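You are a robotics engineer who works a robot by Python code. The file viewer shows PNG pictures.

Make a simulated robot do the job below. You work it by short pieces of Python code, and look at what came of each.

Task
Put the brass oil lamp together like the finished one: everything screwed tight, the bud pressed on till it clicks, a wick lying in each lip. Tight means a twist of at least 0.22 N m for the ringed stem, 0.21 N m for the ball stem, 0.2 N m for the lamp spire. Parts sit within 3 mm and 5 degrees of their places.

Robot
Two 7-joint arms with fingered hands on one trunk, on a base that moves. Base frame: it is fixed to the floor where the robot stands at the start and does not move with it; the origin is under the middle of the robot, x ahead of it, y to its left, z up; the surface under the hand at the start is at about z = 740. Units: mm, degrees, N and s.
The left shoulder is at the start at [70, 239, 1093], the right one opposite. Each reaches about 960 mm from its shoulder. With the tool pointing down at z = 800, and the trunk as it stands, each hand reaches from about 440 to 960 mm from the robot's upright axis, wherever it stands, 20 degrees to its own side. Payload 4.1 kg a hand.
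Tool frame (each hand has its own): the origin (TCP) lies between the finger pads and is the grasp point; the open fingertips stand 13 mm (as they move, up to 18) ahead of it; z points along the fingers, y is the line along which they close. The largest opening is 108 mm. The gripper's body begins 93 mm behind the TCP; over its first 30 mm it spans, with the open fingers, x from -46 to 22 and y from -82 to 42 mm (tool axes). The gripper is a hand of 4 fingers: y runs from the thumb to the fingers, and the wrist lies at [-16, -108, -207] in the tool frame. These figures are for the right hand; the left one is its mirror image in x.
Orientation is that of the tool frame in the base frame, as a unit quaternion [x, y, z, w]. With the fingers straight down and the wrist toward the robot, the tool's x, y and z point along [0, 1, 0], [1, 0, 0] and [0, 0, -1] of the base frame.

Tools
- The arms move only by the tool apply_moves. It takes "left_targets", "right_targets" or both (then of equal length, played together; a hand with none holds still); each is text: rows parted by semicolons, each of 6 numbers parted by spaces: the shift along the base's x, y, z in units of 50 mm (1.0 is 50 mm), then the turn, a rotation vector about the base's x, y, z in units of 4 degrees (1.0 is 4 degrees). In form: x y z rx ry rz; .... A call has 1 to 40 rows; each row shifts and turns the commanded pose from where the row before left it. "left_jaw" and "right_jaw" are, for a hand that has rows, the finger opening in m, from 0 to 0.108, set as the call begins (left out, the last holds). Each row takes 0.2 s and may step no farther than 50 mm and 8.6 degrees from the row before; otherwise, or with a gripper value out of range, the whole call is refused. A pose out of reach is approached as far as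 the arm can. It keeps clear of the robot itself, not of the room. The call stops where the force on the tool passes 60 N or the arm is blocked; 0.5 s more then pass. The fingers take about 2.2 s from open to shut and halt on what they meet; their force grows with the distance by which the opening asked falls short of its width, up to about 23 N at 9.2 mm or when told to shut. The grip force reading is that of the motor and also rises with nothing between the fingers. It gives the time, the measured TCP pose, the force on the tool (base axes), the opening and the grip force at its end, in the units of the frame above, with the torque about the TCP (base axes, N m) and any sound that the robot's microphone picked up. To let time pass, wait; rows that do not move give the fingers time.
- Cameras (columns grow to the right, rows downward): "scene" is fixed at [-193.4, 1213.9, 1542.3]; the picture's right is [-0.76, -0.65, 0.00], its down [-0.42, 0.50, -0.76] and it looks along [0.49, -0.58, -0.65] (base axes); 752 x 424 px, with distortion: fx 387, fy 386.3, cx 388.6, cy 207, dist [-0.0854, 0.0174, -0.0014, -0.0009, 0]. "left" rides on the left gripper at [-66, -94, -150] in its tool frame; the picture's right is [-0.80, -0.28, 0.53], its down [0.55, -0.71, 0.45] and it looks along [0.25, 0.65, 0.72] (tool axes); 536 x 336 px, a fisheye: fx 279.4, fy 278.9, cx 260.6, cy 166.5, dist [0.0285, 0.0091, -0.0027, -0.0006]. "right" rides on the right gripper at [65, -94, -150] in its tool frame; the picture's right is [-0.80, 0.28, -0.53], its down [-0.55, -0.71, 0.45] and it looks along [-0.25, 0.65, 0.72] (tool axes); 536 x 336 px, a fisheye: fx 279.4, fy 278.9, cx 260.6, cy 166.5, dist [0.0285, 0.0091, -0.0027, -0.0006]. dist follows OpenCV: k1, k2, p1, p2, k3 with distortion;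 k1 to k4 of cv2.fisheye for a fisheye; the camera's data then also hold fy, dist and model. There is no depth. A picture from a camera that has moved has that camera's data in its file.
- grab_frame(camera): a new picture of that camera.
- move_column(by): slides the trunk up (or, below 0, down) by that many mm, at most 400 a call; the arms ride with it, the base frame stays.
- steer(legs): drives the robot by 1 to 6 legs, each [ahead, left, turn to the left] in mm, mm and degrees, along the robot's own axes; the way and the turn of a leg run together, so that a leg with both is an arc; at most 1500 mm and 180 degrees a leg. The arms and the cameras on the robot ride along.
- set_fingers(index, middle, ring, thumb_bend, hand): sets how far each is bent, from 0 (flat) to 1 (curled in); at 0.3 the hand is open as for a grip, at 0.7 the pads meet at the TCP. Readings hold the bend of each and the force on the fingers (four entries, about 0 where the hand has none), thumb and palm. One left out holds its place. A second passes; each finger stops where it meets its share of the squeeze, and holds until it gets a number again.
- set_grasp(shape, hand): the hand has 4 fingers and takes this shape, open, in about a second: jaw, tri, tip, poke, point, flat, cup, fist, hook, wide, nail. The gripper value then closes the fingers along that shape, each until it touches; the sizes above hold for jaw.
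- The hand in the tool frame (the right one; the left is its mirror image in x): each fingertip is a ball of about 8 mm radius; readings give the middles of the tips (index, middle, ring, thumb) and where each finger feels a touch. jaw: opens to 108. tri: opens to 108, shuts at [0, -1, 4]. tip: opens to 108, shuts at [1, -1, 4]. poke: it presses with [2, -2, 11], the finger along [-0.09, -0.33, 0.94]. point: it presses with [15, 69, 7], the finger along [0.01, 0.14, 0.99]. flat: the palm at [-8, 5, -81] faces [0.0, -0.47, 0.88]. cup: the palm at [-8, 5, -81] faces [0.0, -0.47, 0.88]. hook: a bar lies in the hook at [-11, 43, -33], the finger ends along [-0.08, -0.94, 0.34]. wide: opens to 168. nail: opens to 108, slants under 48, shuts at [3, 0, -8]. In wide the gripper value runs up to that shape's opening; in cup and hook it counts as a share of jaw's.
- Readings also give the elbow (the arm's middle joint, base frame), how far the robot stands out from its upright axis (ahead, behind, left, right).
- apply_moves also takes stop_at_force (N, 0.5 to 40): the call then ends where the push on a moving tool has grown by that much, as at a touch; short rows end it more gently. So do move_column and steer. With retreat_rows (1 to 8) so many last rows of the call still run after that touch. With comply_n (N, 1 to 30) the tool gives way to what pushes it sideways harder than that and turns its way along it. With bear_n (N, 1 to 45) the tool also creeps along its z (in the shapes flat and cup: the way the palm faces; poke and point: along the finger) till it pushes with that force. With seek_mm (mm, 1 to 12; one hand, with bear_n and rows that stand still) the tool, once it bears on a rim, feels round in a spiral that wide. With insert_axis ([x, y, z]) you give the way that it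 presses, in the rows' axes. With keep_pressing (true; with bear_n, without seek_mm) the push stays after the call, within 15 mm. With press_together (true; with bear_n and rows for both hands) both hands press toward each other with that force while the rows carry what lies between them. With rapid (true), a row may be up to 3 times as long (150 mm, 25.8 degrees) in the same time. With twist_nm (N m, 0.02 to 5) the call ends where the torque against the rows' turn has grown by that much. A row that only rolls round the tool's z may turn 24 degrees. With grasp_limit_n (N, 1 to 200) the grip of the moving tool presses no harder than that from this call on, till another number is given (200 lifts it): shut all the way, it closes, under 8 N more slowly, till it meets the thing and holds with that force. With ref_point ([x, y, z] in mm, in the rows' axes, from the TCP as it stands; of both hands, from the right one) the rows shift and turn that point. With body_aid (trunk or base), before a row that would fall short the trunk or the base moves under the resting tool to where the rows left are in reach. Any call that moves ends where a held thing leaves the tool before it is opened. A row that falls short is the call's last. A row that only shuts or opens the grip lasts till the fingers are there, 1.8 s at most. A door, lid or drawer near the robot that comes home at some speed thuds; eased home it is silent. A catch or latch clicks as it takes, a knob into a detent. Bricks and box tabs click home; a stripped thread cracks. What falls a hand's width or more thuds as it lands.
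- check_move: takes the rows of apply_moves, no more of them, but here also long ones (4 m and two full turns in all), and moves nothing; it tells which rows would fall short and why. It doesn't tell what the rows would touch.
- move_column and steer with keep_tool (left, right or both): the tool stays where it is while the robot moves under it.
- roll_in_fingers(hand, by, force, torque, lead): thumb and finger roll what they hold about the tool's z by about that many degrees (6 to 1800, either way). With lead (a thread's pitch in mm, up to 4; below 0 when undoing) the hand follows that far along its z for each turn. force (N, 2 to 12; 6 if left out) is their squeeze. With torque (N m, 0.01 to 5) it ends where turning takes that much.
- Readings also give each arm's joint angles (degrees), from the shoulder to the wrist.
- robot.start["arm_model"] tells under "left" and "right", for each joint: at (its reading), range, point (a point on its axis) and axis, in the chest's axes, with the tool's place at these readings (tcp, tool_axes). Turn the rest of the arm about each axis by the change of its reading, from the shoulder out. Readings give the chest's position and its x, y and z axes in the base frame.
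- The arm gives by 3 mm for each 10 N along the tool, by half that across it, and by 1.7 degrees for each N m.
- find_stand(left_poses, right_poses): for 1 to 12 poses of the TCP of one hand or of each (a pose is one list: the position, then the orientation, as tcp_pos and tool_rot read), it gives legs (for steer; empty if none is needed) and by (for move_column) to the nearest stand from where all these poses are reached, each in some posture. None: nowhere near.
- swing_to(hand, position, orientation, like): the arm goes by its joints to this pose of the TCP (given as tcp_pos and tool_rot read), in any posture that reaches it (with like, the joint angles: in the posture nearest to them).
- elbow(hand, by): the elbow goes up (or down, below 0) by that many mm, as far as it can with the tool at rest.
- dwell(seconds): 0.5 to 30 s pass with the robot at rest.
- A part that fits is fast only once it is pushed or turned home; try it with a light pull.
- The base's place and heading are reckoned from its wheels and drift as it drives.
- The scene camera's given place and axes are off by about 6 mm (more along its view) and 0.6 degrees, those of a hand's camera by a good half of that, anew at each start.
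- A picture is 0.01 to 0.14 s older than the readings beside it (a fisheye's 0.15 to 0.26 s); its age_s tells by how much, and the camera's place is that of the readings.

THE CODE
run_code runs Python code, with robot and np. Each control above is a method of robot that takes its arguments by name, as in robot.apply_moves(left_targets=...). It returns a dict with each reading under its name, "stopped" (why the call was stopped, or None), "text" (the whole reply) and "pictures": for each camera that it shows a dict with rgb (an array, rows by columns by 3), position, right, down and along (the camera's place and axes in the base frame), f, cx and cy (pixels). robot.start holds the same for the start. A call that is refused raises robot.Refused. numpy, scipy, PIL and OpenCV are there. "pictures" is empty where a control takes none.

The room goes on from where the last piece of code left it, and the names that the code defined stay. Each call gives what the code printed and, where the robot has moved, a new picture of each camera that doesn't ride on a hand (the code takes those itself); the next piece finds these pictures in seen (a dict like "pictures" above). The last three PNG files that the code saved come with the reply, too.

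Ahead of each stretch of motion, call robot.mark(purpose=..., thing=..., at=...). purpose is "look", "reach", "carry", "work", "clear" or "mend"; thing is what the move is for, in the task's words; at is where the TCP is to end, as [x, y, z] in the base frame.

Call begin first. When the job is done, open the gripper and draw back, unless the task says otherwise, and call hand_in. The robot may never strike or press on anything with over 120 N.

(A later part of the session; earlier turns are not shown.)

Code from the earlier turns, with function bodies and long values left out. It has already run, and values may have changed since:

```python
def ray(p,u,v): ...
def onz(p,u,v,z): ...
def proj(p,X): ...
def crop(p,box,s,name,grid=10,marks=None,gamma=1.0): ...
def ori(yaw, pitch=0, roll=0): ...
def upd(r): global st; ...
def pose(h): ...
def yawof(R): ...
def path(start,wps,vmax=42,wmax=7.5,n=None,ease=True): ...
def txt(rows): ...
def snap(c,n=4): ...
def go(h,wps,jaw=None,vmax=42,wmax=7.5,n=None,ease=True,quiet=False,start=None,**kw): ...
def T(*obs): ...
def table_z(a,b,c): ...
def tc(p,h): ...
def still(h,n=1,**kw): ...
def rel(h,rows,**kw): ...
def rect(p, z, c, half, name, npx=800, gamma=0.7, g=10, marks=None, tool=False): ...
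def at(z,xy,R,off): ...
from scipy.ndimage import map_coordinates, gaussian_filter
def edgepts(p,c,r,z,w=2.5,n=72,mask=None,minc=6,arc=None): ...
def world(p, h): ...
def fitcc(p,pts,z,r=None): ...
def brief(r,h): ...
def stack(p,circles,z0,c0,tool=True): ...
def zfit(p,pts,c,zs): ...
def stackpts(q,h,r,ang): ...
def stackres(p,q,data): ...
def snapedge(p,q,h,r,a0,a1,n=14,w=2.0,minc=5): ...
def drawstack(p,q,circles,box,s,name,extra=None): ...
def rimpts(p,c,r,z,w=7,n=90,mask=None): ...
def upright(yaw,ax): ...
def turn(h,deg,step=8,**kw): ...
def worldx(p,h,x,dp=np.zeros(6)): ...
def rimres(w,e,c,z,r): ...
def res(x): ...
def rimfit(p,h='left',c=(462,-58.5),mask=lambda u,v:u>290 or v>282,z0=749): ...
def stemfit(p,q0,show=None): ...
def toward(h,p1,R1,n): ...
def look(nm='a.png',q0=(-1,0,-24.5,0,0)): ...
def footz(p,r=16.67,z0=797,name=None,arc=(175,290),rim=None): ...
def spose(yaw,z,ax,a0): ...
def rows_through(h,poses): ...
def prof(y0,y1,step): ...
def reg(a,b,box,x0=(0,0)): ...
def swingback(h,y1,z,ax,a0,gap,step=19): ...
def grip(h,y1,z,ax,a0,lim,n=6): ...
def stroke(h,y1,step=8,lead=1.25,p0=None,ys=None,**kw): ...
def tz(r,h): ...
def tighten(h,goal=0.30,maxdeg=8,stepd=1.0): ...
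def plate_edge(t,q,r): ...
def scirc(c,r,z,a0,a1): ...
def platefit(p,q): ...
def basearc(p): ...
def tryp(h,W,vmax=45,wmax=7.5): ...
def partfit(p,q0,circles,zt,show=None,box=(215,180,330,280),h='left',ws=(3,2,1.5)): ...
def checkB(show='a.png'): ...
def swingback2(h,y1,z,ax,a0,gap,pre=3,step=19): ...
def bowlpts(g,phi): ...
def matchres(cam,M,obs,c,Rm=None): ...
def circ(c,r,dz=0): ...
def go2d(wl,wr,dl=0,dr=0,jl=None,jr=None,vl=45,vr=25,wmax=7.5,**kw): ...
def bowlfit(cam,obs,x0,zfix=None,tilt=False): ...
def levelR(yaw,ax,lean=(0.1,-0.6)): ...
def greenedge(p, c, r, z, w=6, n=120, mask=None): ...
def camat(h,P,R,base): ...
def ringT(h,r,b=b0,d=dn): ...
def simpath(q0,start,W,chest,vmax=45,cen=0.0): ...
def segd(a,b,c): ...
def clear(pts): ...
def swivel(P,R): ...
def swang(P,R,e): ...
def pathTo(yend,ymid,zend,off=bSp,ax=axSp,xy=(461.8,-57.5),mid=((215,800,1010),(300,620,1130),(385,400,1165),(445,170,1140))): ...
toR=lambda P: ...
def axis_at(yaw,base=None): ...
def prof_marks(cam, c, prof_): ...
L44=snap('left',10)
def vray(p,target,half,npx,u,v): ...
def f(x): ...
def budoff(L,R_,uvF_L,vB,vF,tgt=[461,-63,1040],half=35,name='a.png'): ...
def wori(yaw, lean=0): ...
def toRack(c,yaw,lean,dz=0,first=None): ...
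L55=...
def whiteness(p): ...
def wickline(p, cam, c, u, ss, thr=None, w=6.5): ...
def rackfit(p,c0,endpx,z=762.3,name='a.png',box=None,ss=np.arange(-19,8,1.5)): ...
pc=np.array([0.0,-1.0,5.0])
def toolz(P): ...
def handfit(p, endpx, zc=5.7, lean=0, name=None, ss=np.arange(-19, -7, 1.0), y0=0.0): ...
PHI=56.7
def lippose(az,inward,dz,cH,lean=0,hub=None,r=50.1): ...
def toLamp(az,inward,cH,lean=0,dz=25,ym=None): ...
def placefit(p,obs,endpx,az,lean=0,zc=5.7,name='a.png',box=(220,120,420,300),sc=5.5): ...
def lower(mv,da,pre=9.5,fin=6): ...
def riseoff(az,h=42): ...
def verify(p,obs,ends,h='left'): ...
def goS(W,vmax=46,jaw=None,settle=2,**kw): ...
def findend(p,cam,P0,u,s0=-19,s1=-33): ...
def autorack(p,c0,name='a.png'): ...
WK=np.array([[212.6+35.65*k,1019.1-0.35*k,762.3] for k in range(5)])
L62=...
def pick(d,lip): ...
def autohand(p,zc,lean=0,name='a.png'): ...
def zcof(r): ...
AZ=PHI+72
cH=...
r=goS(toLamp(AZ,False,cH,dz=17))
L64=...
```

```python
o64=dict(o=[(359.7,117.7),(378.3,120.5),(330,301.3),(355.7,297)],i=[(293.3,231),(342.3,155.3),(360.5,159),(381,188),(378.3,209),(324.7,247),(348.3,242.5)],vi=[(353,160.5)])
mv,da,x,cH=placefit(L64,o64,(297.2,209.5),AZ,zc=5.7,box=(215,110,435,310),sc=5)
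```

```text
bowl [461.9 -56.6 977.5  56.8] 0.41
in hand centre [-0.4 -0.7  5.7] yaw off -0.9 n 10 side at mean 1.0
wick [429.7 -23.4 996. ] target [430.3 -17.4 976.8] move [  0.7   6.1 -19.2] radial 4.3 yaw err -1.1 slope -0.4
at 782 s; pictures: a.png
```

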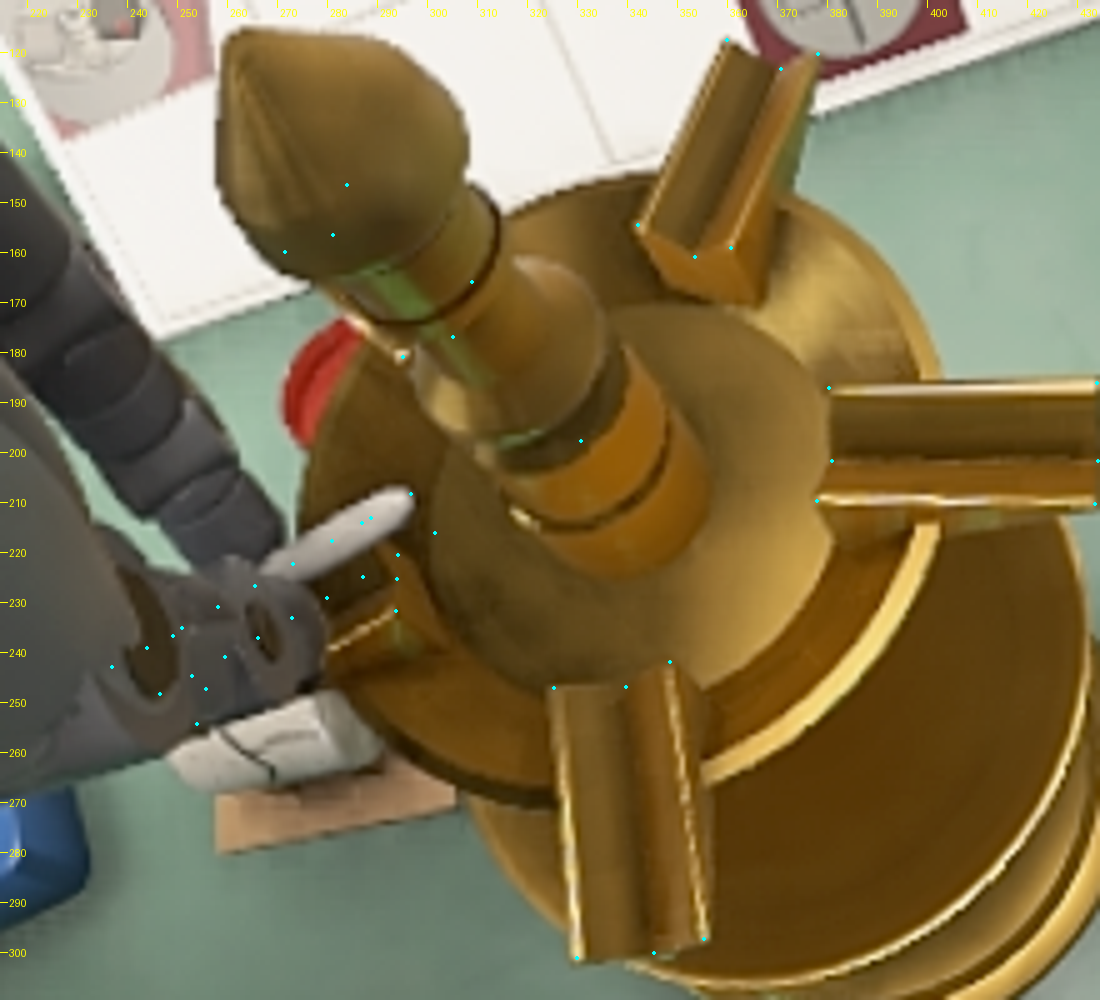

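```python
r=lower(mv-[0,0.4,0],da,pre=10)
L65=snap('left',10); crop(L65,(215,110,435,310),5,'a.png',gamma=.8)
```

```text
t 784.2 [431.1, -16.5, 990.4] yaw 39.5 F [-0.1, -0.5, 0.5] mean None T [-0.02, 0.0, 0.01] gap 2.0 grip 5.2 touch [[-0.2, 2.2, 6.0], None, None, [0.8, -5.4, 6.8]] stopped in row 7 (left hand): the force on the tool changed by as much as was asked; the commanded pose now lies on the row's line, as far along as the tool got []
at 784 s; pictures: scene, a.png
```

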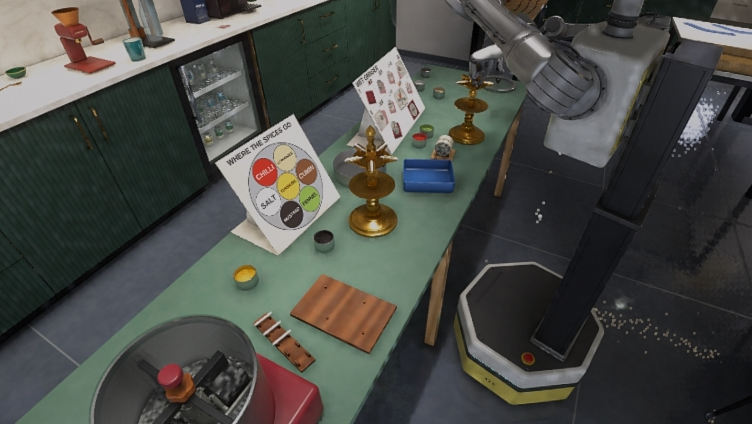

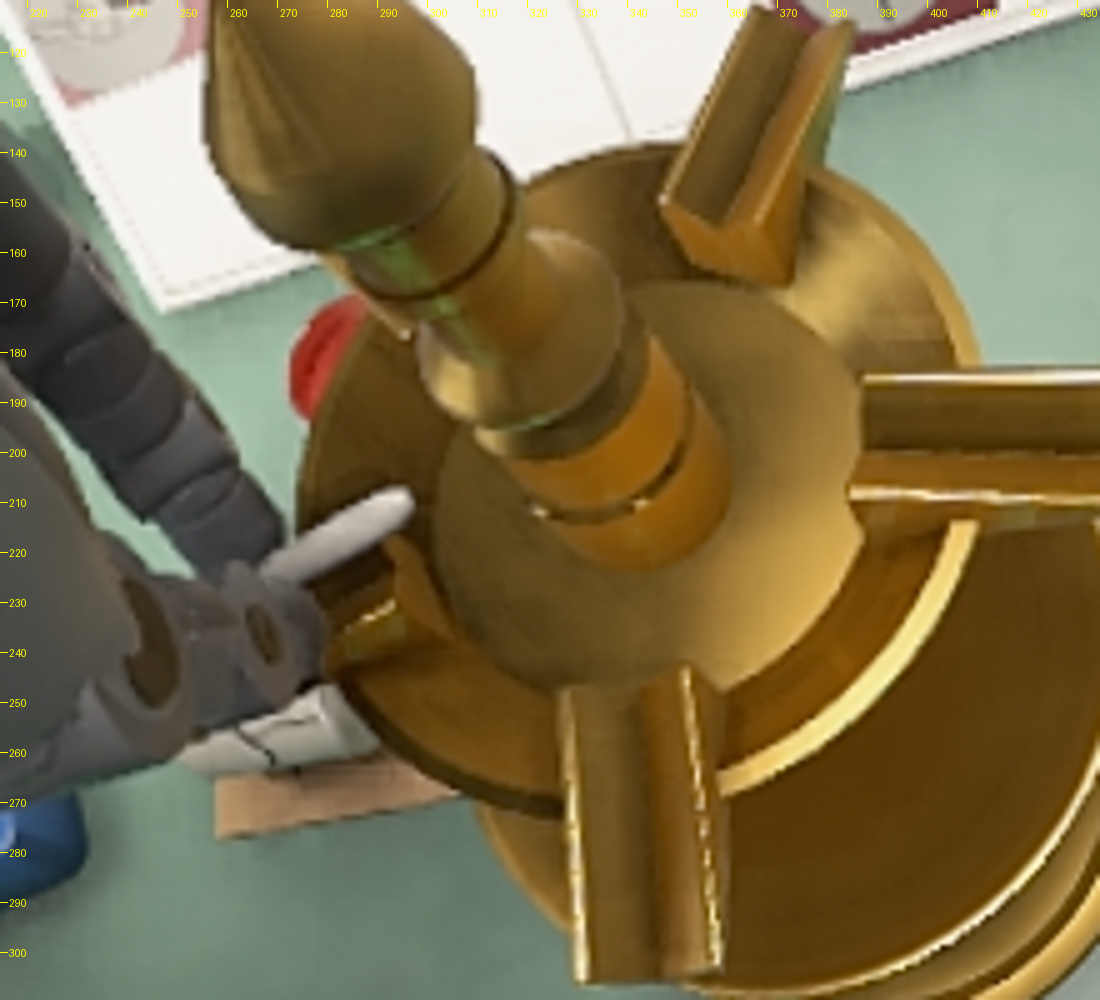

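```python
o65=dict(o=[(365.5,110.3),(385,113.7),(331,305.5),(358.3,303)],i=[(293.5,230),(347.3,149.7),(365.7,154.3),(387.3,185.3),(384.7,207.7),(327,247.3),(351.3,243)])
mv,da,x,cH=placefit(L65,o65,(297.2,209.5),AZ,zc=5.8,box=(215,110,435,310),sc=5,name='b.png')
def release(mv,az):
    d=np.r_[mv[:2],0]
    if np.linalg.norm(d)>3.5: print('too far off'); return None
    if np.linalg.norm(d)>1.3: r=rel('left',[d/2+[0,0,.2],d/2-[0,0,.2],(0,0,0)]); brief(r,'left')
    o=np.array([np.cos(np.radians(az)),np.sin(np.radians(az)),0])
    robot.mark(purpose='clear',thing='wick',at=(pose('left')[0]+4*o+[0,0,42]).round().tolist())
    r=still('left',3,left_jaw=0.015); brief(r,'left')
    return riseoff(az)
if release(mv,AZ):
    L66=snap('left',10); R68=snap('right',10); crop(L66,(220,130,420,310),5.5,'a.png',gamma=.8); crop(R68,(0,60,140,200),6,'b.png',gamma=.8)
```

```text
bowl [461.8 -56.6 976.9  56.5] 0.4
in hand centre [-0.4 -0.5  5.8] yaw off -1.2 n 11 side at mean 0.9
wick [431.2 -17.  984.6] target [430.5 -17.2 976.2] move [-0.7 -0.2 -8.5] radial 0.3 yaw err -0.2 slope -0.4
t 786.3 [431.7, -15.0, 990.0] yaw 39.5 F [0.0, -0.7, 0.7] mean [0.06, -0.17, 0.43] T [0.02, -0.03, -0.01] gap 15.9 grip 0.0 touch None  []
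t 787.7 [429.6, -10.7, 1031.2] yaw 39.5 F [-0.4, 0.0, 0.0] mean None T [0.01, 0.01, 0.0] gap 15.9 grip 0.0 touch None  []
at 788 s; pictures: scene, a.png, b.png
```

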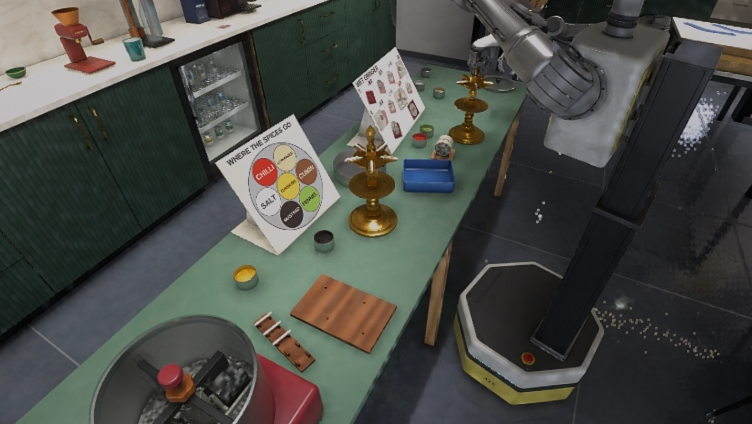

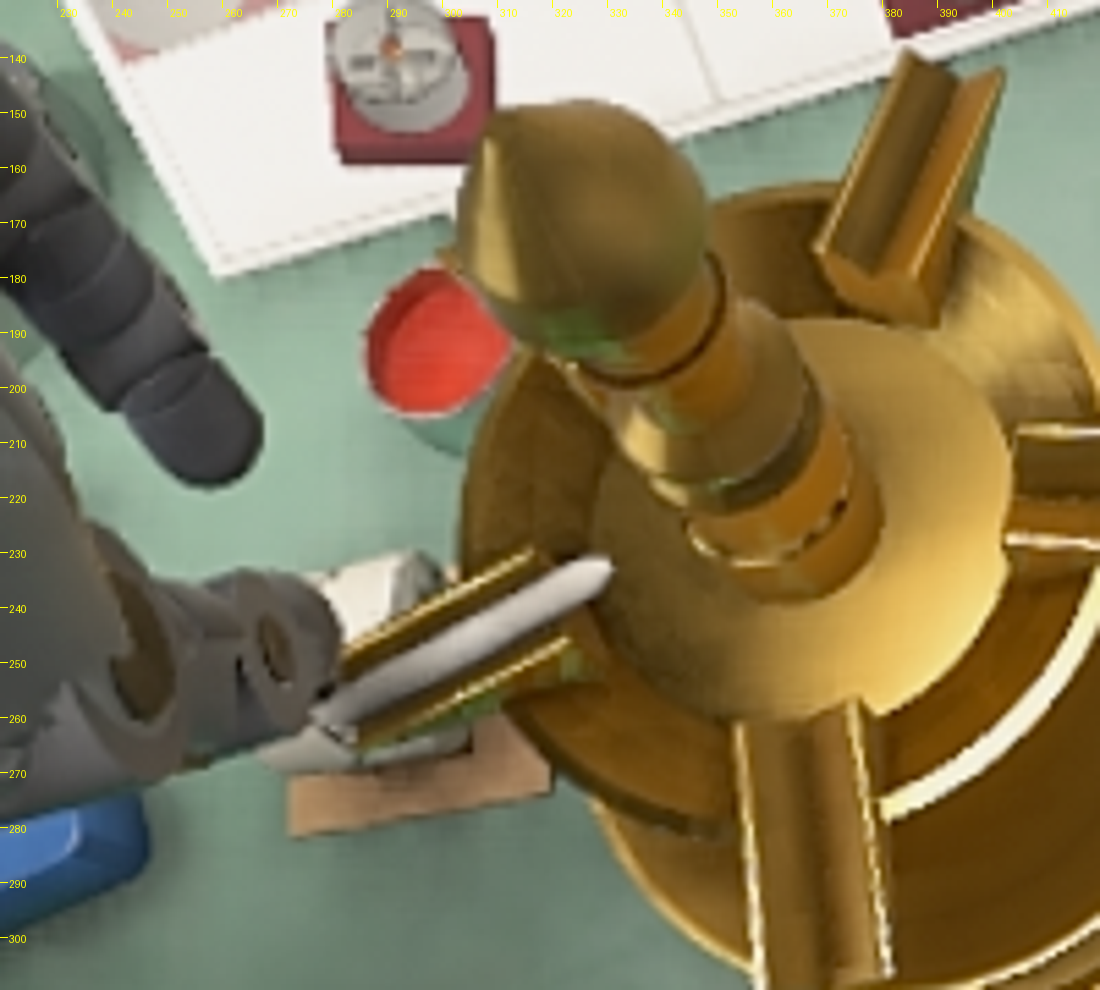

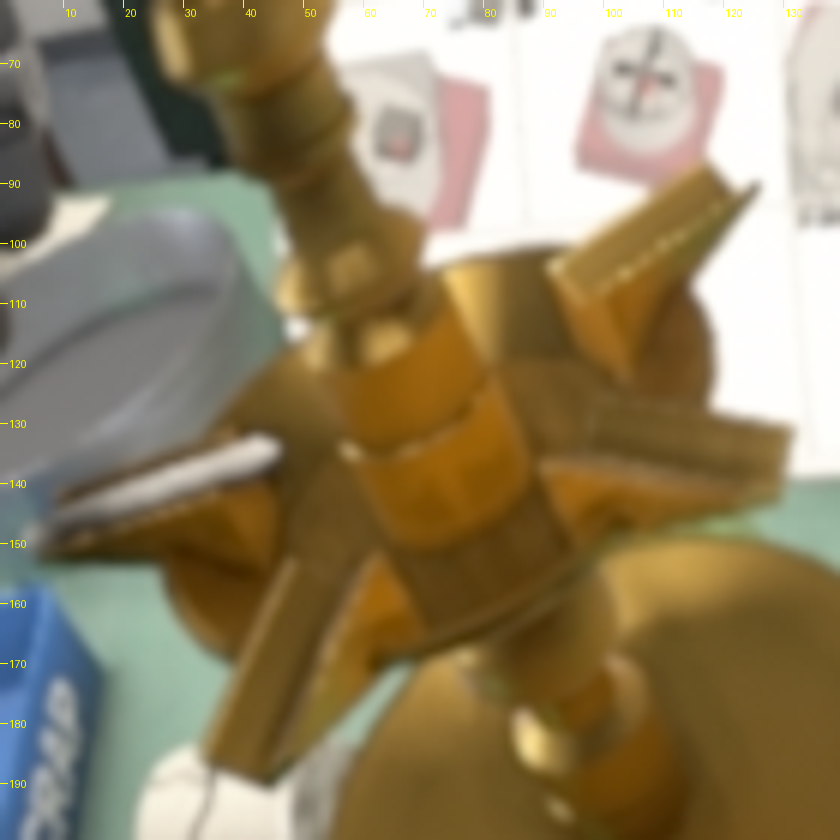

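```python
o66=dict(o=[(284.3,265.5),(384.5,138.3),(402.3,142),(381.3,306.3)],i=[(316.5,229.3),(323,245.5),(368.5,175),(384.7,180),(404.5,207.7),(402.5,227.5),(354,261.5),(374.5,257.3)])
x=verify(L66,o66,[(331.3,232.3),(276,259.5)])
def toRack2(c,yaw,lean,first):
    R=wori(yaw,lean); P=c-R.apply(pc)
    return first+[(np.array([482,380,1170.]),ori(-10)),(np.array([392,645,1160.]),ori(-6)),(np.array([.5*P[0]+160,860,1020.]),wori(yaw,lean*.5)),(P+[3,-22,105],wori(yaw,lean*.9)),(P+[0,0,32],R)]
robot.mark(purpose='reach',thing='wick',at=(WK[2]-wori(0).apply(pc)).round(1).tolist())
r=goS(toRack2(WK[2]-[0,1,0],0.5,0,[(np.array([440,45,1105.]),ori(28)),(np.array([470,175,1155.]),ori(10))]))
if r:
    L67=snap('left',10); cW,yW=autorack(L67,WK[2]); print(L67['R'].inv().apply(cW-L67['tcp']),L62['R'].inv().apply(np.array([247,1017.2,762.3])-L62['tcp']))
```

```text
bowl [461.1 -56.9 978.4  56.5] 0.46
  lip az 129  r 24.8  side 1.0
  lip az 129  r 76.6  side -0.9
NOT MOVED 35 left hand would fall short: row 30, 31, 32, 33 (row 30: joint 3, 5 at its end (1 is at the shoulder); short by 23.0 mm and 0.0 degrees; another posture of the arm reaches the last pose; with body_aid the robot looks for a place from which the rows are in reach)
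at 788 s; pictures: scene
```

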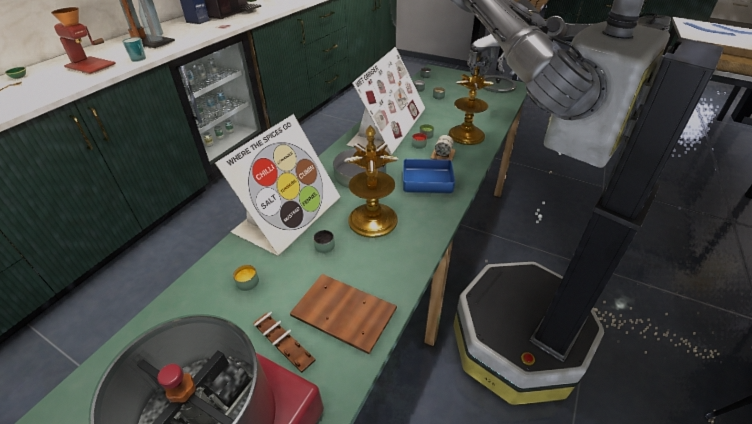

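```python
def toRack3(c,yaw,lean,first,y3=-14,y4=-8,x3=480,z3=1170,full=False,w4=(392,645,1160)):
    R=wori(yaw,lean); P=c-R.apply(pc)
    return first+[(np.array([x3,380,z3],float),ori(y3)),(np.array(w4,float),ori(y4)),(np.array([.5*P[0]+160,860,1020.]),wori(yaw,lean*.5)),(P+[3,-22,105],wori(yaw,lean*.9)),(P+[0,0,32],R)]+([(P,R)] if full else [])
for y1,y2,y3,y4 in[(25,0,-14,-8),(15,-12,-14,-8),(15,-20,-25,-15),(28,10,0,0),(35,25,15,8),(10,-25,-35,-25)]:
  for x3,z3 in((480,1170),(510,1160)):
    f=[(np.array([445,50,1105.]),ori(y1)),(np.array([x3+5,175,1150.]),ori(y2))]
    print(y1,y2,y3,y4,x3,z3,tryp('left',toRack3(WK[2],0.5,0,f,y3,y4,x3,z3,True),46)[:60],'|',tryp('left',toRack3(WK[2],0.5,0,f,y3,y4,x3,z3),46)[:40])
```

```text
25 0 -14 -8 480 1170 34 rows: left hand would fall short: row 30, 31, 32, 33, 34  | 34 rows: left hand would fall short: row
25 0 -14 -8 510 1160 35 rows: left hand would fall short: row 31, 32, 33, 34, 35  | 34 rows: left hand would fall short: row
15 -12 -14 -8 480 1170 36 rows: left hand would fall short: row 32, 33, 34, 35, 36  | 35 rows: left hand would fall short: row
15 -12 -14 -8 510 1160 36 rows: left hand would fall short: row 32, 33, 34, 35, 36  | 36 rows: left hand would fall short: row
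15 -20 -25 -15 480 1170 37 rows: left hand would fall short: row 33, 34, 35, 36, 37  | 37 rows: left hand would fall short: row
15 -20 -25 -15 510 1160 38 rows: left hand would fall short: row 34, 35, 36, 37, 38  | 37 rows: left hand would fall short: row
28 10 0 0 480 1170 34 rows: left hand would fall short: row 30, 31, 32, 33, 34  | 33 rows: left hand would fall short: row
28 10 0 0 510 1160 35 rows: left hand would fall short: row 31, 32, 33, 34, 35  | 34 rows: left hand would fall short: row
35 25 15 8 480 1170 34 rows: left hand would fall short: row 30, 31, 32, 33, 34  | 33 rows: left hand would fall short: row
35 25 15 8 510 1160 35 rows: left hand would fall short: row 31, 32, 33, 34, 35  | 34 rows: left hand would fall short: row
10 -25 -35 -25 480 1170 38 rows: left hand would fall short: row 34, 35, 36, 37, 38  | 37 rows: left hand would fall short: row
10 -25 -35 -25 510 1160 38 rows: left hand would fall short: row 34, 35, 36, 37, 38  | 38 rows: left hand would fall short: row
at 788 s; pictures: scene
```

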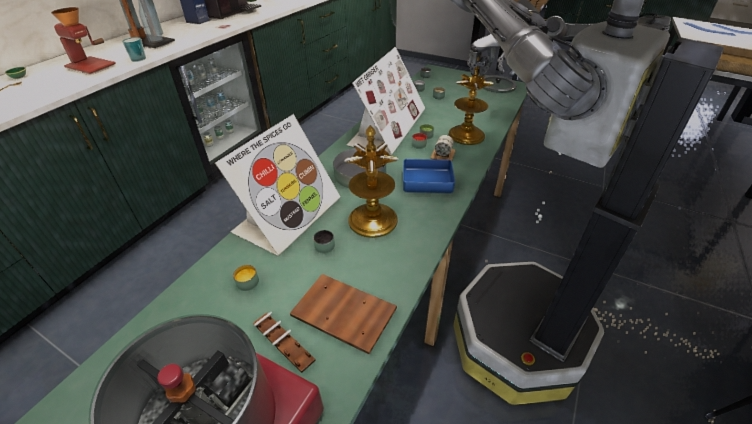

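```python
rng=np.random.default_rng(1)
def randpath(c,yaw,lean,first):
    R=wori(yaw,lean); P=c-R.apply(pc)
    y2,y3,y4=rng.uniform(-30,25),rng.uniform(-30,20),rng.uniform(-25,25)
    x2,x3,x4=rng.uniform(440,540),rng.uniform(430,545),rng.uniform(330,470)
    z2,z3,z4=rng.uniform(1060,1200),rng.uniform(1110,1240),rng.uniform(1135,1240)
    pt=rng.uniform(0,25)
    W=first+[(np.array([x2,175,z2]),ori(y2,pt*.6)),(np.array([x3,380,z3]),ori(y3,pt)),(np.array([x4,645,z4]),ori(y4,pt)),(np.array([.5*P[0]+160,860,1020.]),wori(yaw,lean*.5)),(P+[3,-22,105],wori(yaw,lean*.9)),(P+[0,0,32],R),(P,R)]
    return W,np.round([y2,y3,y4,x2,x3,x4,z2,z3,z4,pt])
good=[]
for i in range(40):
    W,par=randpath(WK[2]-[0,1,0],0.5,0,[(np.array([440,45,1100.]),ori(25))]); s=tryp('left',W,46)
    if 'every' in s: good.append((W,par,s)); print(par,s)
print(len(good))
```

```text
[ -23.  -11.   -8.  527.  478.  341. 1190. 1191. 1147.    3.] 38 rows: every row is in reach
1
at 788 s; pictures: scene
```

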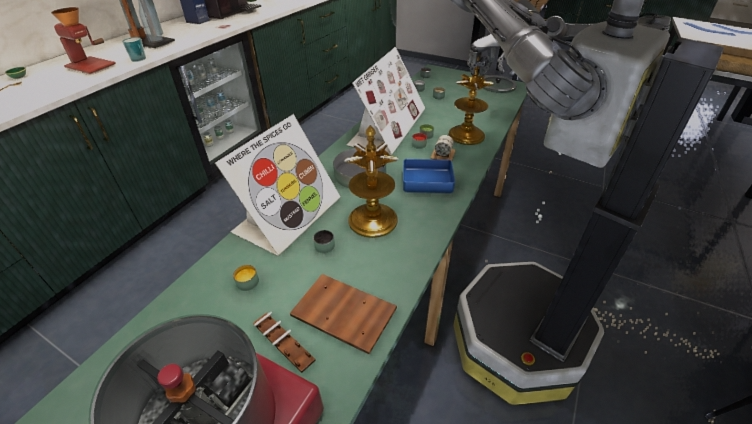

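```python
def parpath(c,yaw,lean,first,y2,y3,y4,x2,x3,x4,z2,z3,z4,pt=0,full=True):
    R=wori(yaw,lean); P=c-R.apply(pc)
    return first+[(np.array([x2,175,z2],float),ori(y2,pt*.6)),(np.array([x3,380,z3],float),ori(y3,pt)),(np.array([x4,645,z4],float),ori(y4,pt)),(np.array([.5*P[0]+150,860,1020.]),wori(yaw,lean*.5)),(P+[3,-22,105],wori(yaw,lean*.9)),(P+[0,0,32],R)]+([(P,R)] if full else [])
F1=[(np.array([440,45,1100.]),ori(25))]
for y2,y3,y4 in((5,-8,-8),(-10,-12,-8),(-22,-12,-8)):
  for x2,x3 in((470,440),(500,480)):
    print(y2,x2,x3,[ (x4,z3,'every' in tryp('left',parpath(WK[2],0.5,0,F1,y2,y3,y4,x2,x3,x4,z3-15,z3,1150),46)) for x4 in(320,340,360) for z3 in(1165,1200)])
```

```text
5 470 440 [(320, 1165, False), (320, 1200, False), (340, 1165, False), (340, 1200, True), (360, 1165, False), (360, 1200, False)]
5 500 480 [(320, 1165, True), (320, 1200, False), (340, 1165, False), (340, 1200, False), (360, 1165, False), (360, 1200, False)]
-10 470 440 [(320, 1165, False), (320, 1200, False), (340, 1165, False), (340, 1200, False), (360, 1165, False), (360, 1200, False)]
-10 500 480 [(320, 1165, False), (320, 1200, False), (340, 1165, False), (340, 1200, False), (360, 1165, False), (360, 1200, False)]
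-22 470 440 [(320, 1165, False), (320, 1200, False), (340, 1165, False), (340, 1200, True), (360, 1165, True), (360, 1200, False)]
-22 500 480 [(320, 1165, True), (320, 1200, False), (340, 1165, False), (340, 1200, False), (360, 1165, False), (360, 1200, False)]
at 788 s; pictures: scene
```

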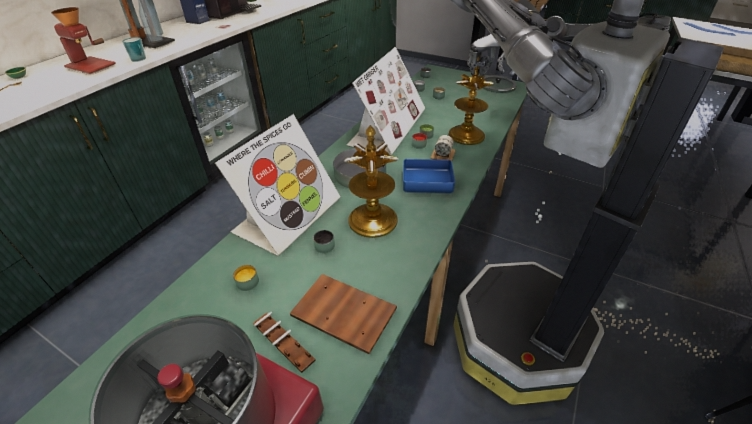

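```python
def okrows(W,settle=2,vmax=46):
    rows=np.r_[path(pose('left'),W,vmax,7.5)[0],np.zeros((settle,6))]
    return len(rows)<=40 and 'every' in robot.check_move(left_targets=txt(rows))['text'].split('\n')[0]
def findpath(c,lean,first,y2s=(5,-8,-22)):
    for y2 in y2s:
      for x4 in(390,360,340,320):
        for x2,x3 in((495,480),(470,440)):
          for z3 in(1165,1185,1200):
            a=(c,0.5,lean,first,y2,-10,-8,x2,x3,x4,z3-15,z3,1155)
            if okrows(parpath(*a,full=False)): print(a[4:]); return parpath(*a,full=False)
W=findpath(WK[2]-[0,1,0],0,F1)
if W:
    r=goS(W)
    if r:
        L67=snap('left',10); cW,yW=autorack(L67,WK[2]); print(L67['R'].inv().apply(cW-L67['tcp']),L62['R'].inv().apply(np.array([247,1017.2,762.3])-L62['tcp']))
        p,R=pose('left'); print(tryp('left',[(p-[0,0,35],R)],7))
```

```text
(5, -10, -8, 470, 440, 360, 1170, 1185, 1155)
t 795.9 [285.6, 1014.8, 799.9] yaw 0.6 F [0.5, 0.3, 0.2] mean [-0.09, -0.1, 0.21] T [-0.01, 0.0, 0.01] gap 15.9 grip 0.0 touch None  []
35 [-8.4, 52.6, 42.9, 69.2, 71.7, -72.0, -46.6] [-15.6, 736.3, 987.9]
centre [ 283.4 1014.8  762.3] yaw 0.4 n 14 width 5.0 end off line 0.5
[-0.18283604 -4.43285839 37.40232556] [-2.74597536 -2.91832528 37.37115193]
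7 rows: every row is in reach
at 796 s; pictures: scene, a.png
```

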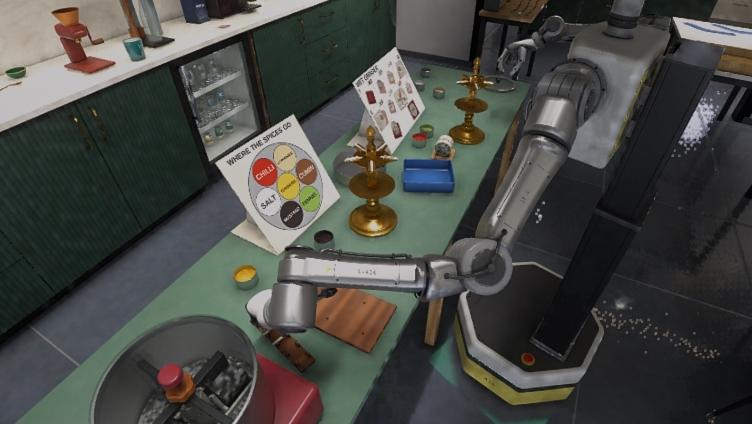

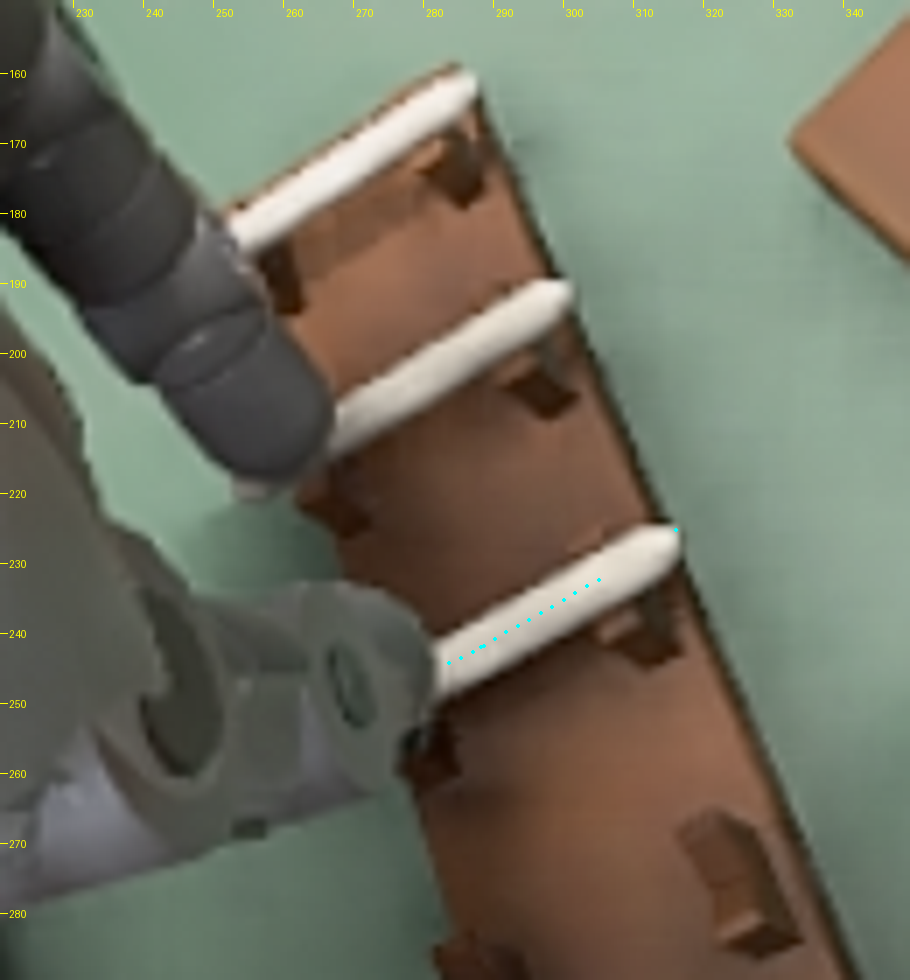

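```python
AZ=PHI-72
r=pick(np.array([-0.5,0.2,-33.8]),lippose(AZ,False,7,cH)[0].round().tolist())
if r:
    L68=snap('left',10); zc=zcof(r); cH,dH,e=autohand(L68,zc)
    for ym in(-25,-40,-55): 
        W=toLamp(AZ,False,cH,dz=17,ym=ym); print(ym,tryp('left',W,46)); 
    print([(w_[0].round().tolist(),round(yawof(w_[1]))) for w_ in W])
```

```text
t 797.8 [285.4, 1016.5, 767.1] yaw 0.5 F [0.2, 0.1, 0.4] mean None T [-0.02, 0.03, -0.02] gap 15.9 grip 0.0 touch None  []
t 799.5 [285.0, 1016.4, 767.3] yaw 0.5 F [-1.1, -0.3, 0.8] mean [-0.25, -0.12, 0.08] T [-0.03, -0.01, -0.02] gap 0.5 grip 4.9 touch [[-0.8, 1.4, 6.3], None, None, [-1.6, -3.3, 5.6]]  []
t 801.3 [284.2, 1016.5, 797.8] yaw 0.5 F [-0.1, -0.3, -1.0] mean None T [0.02, 0.01, 0.03] gap 0.1 grip 4.9 touch [[-0.5, 2.5, 6.1], None, None, [-1.1, -4.9, 5.6]]  []
end px [295.5 210. ]
in hand centre [ 0.8 -1.7  5.7] yaw off 0.3 n 12 side at mean 1.7
-25 37 rows: every row is in reach
-40 37 rows: every row is in reach
-55 37 rows: every row is in reach
[([286.0, 998.0, 878.0], 0), ([302.0, 860.0, 1020.0], -17), ([395.0, 640.0, 1165.0], -38), ([485.0, 380.0, 1175.0], -55), ([528.0, 150.0, 1150.0], -78), ([534.0, -64.0, 1105.0], -101), ([517.0, -75.0, 1045.0], -105), ([509.0, -73.0, 1000.0], -105)]
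at 801 s; pictures: scene, a.png
```

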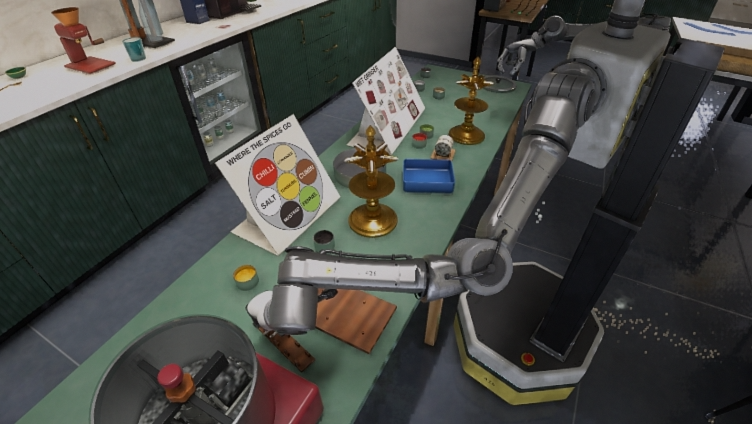

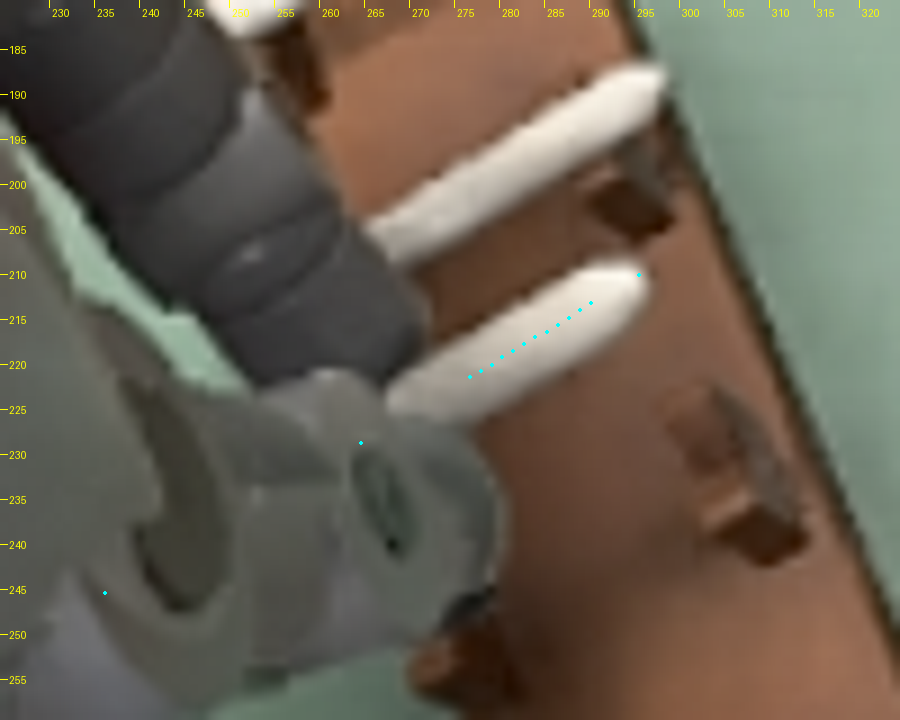

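```python
print(onz(world(L44,'left'),291,174,741).round())
HUB=np.array([463.0,-59.0,977.5])
r=goS(toLamp(AZ,False,cH,dz=17,ym=-40))
if r:
    L69=snap('left',10); R69=snap('right',10)
    crop(L69,(215,110,435,310),5,'a.png',gamma=.8); crop(R69,(40,50,160,170),7,'b.png',gamma=.8)
```

```text
[ 738. -132.  741.]
t 810.3 [512.7, -71.7, 1000.2] yaw -105.1 F [0.2, -0.3, 0.4] mean [-0.13, 0.05, 0.04] T [-0.02, -0.01, -0.01] gap 0.1 grip 4.6 touch [[-1.4, 1.1, 7.1], None, None, [-2.3, -3.9, 7.2]]  []
39 [76.6, 5.7, -50.6, 76.3, 86.3, -72.7, -28.1] [394.4, 337.1, 1125.2]
at 810 s; pictures: scene, a.png, b.png
```

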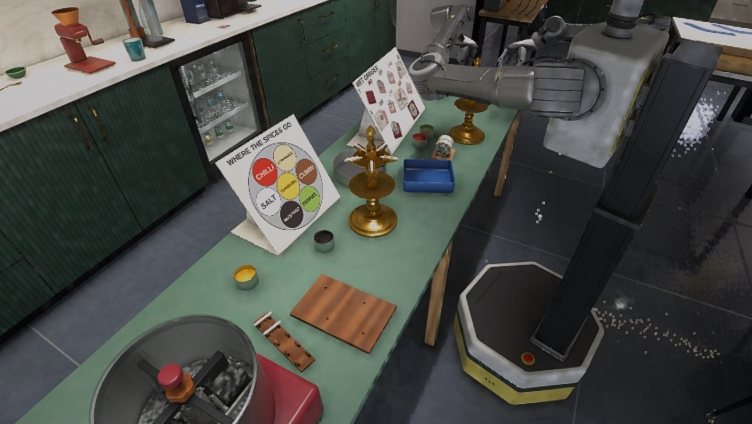

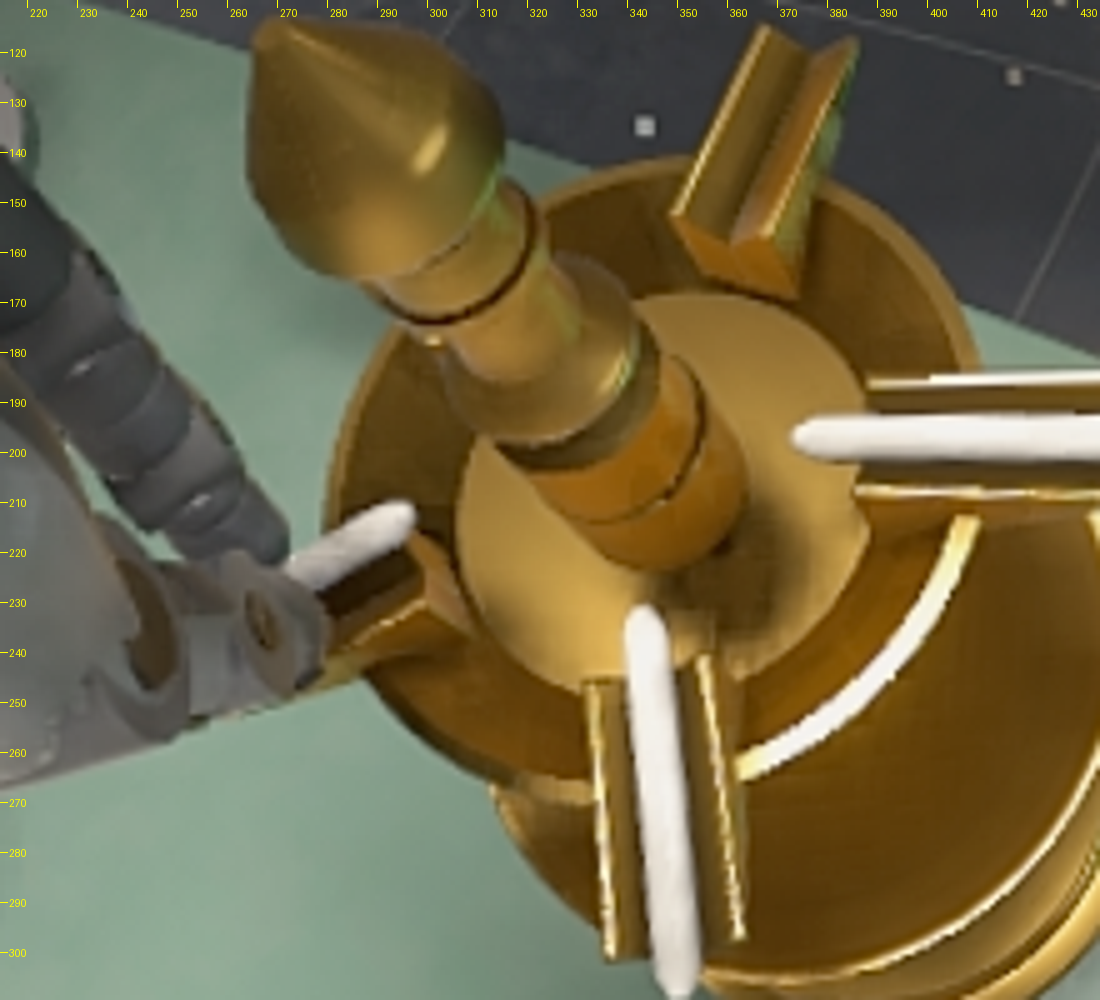

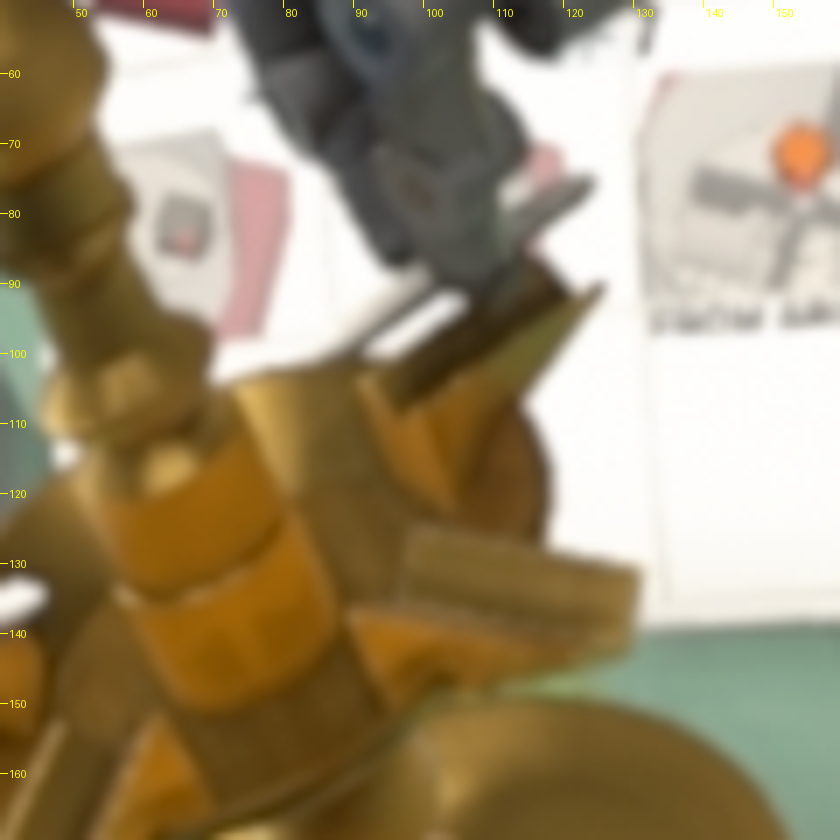

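```python
o69=dict(o=[(367.3,114.3),(386.3,117.3),(336.7,301),(362.5,297)],i=[(299.3,229.3),(349.7,152),(367.7,156),(388.3,186.3),(385.7,207.3),(332.3,245.5),(355,240.3)],vi=[(361,157.7)],vo=[(377,120.5)])
mv,da,x,cH=placefit(L69,o69,(297.8,212),AZ,zc=7.1,box=(215,110,435,310),sc=5,name='b.png')
verify(L69,o69,[(372.7,196.7),(343.3,230.3),(350.5,310)])
if np.linalg.norm(mv[:2])<7:
    r=lower(mv,np.clip(da,-3,3),pre=9)
    L70=snap('left',10); crop(L70,(215,110,435,310),5,'a.png',gamma=.8)
```

```text
bowl [462.3 -60.1 977.4  56.4] 0.37
in hand centre [ 0.3 -1.6  7. ] yaw off -1.9 n 9 side at mean 2.1
wick [513.2 -70.7 993.1] target [510.8 -73.6 976.7] move [ -2.4  -3.  -16.4] radial -1.5 yaw err -1.3 slope -0.1
bowl [462.3 -60.1 977.4  56.4] 0.37
  lip az 128  r 25.1  side -0.4
  lip az 56  r 26.0  side 0.6
  lip az 56  r 77.3  side 0.2
t 811.9 [509.0, -75.7, 992.4] yaw -103.7 F [0.1, -0.2, 0.0] mean None T [-0.01, 0.03, -0.02] gap 0.1 grip 4.9 touch None stopped in row 6 (left hand): the held thing left the tool; the commanded pose is now the measured one []
at 812 s; pictures: scene, b.png, a.png
```

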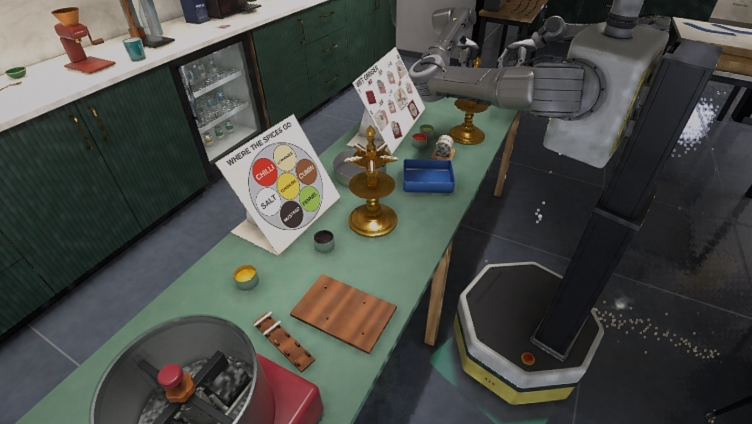

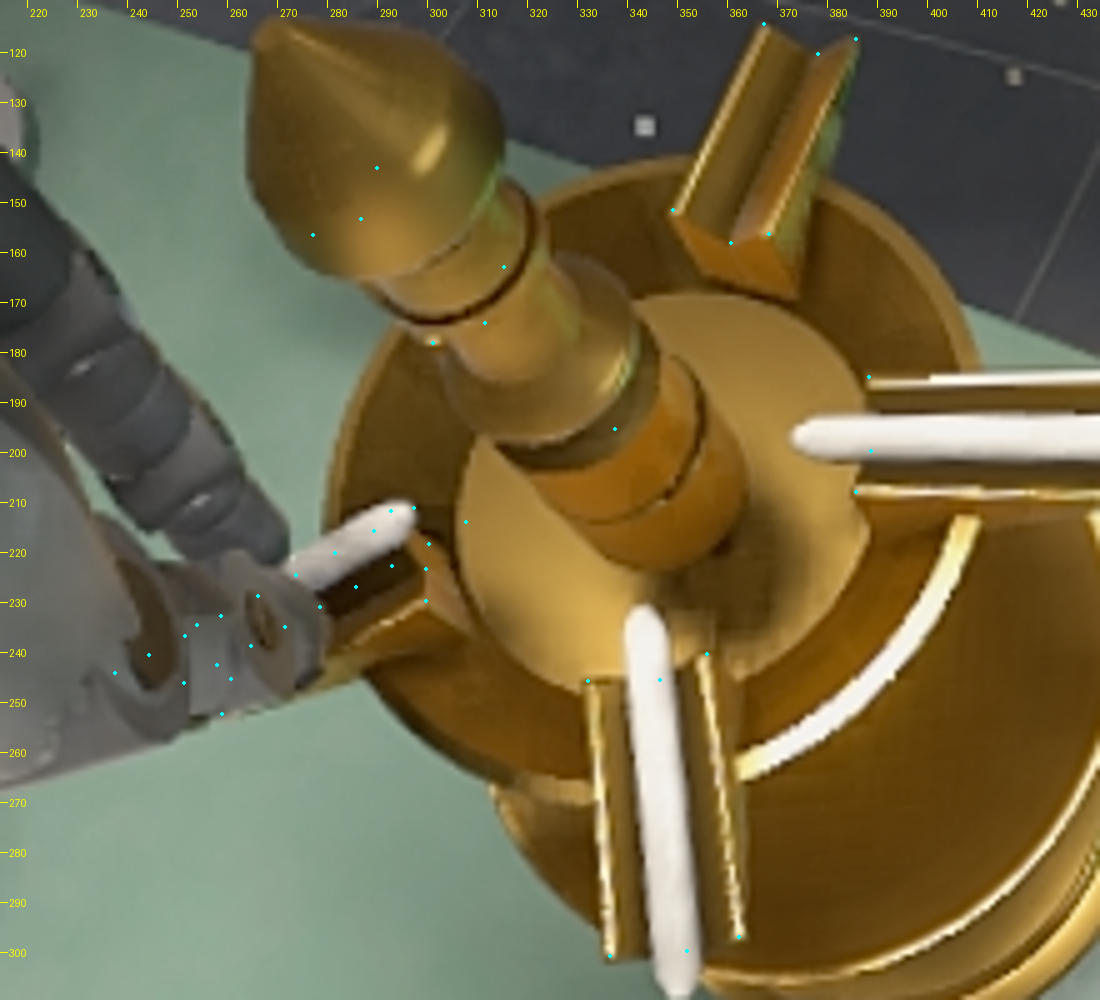

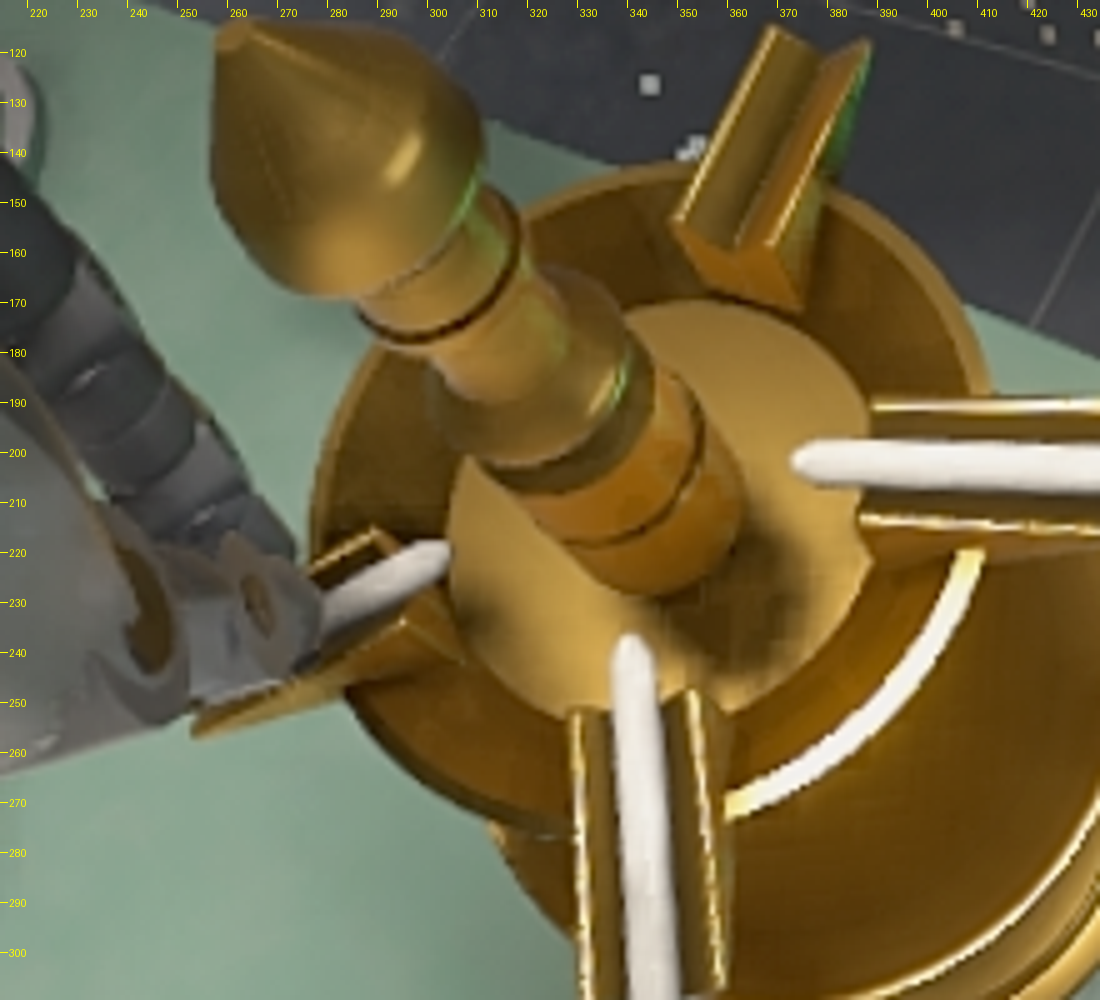

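```python
o70=dict(o=[(369.3,114.5),(388.7,117.5),(358.7,307),(252.7,257)],i=[(289.3,215),(295.7,233.3),(350,153.3),(368.3,158.3),(389,190.3),(386.7,213),(329.3,251.5),(353,247.5)],vi=[(361.5,159.3)],vo=[(379,121.3)])
verify(L70,o70,[(304.3,219.3),(372.7,201.5),(340.5,236.3)])
R70=snap('right',10); crop(R70,(40,50,160,170),7,'b.png',gamma=.8)
```

```text
bowl [461.2 -59.8 976.4  56.6] 0.48
  lip az 345  r 25.7  side 1.1
  lip az 129  r 25.1  side -0.4
  lip az 57  r 26.1  side 0.3
at 812 s; pictures: b.png
```

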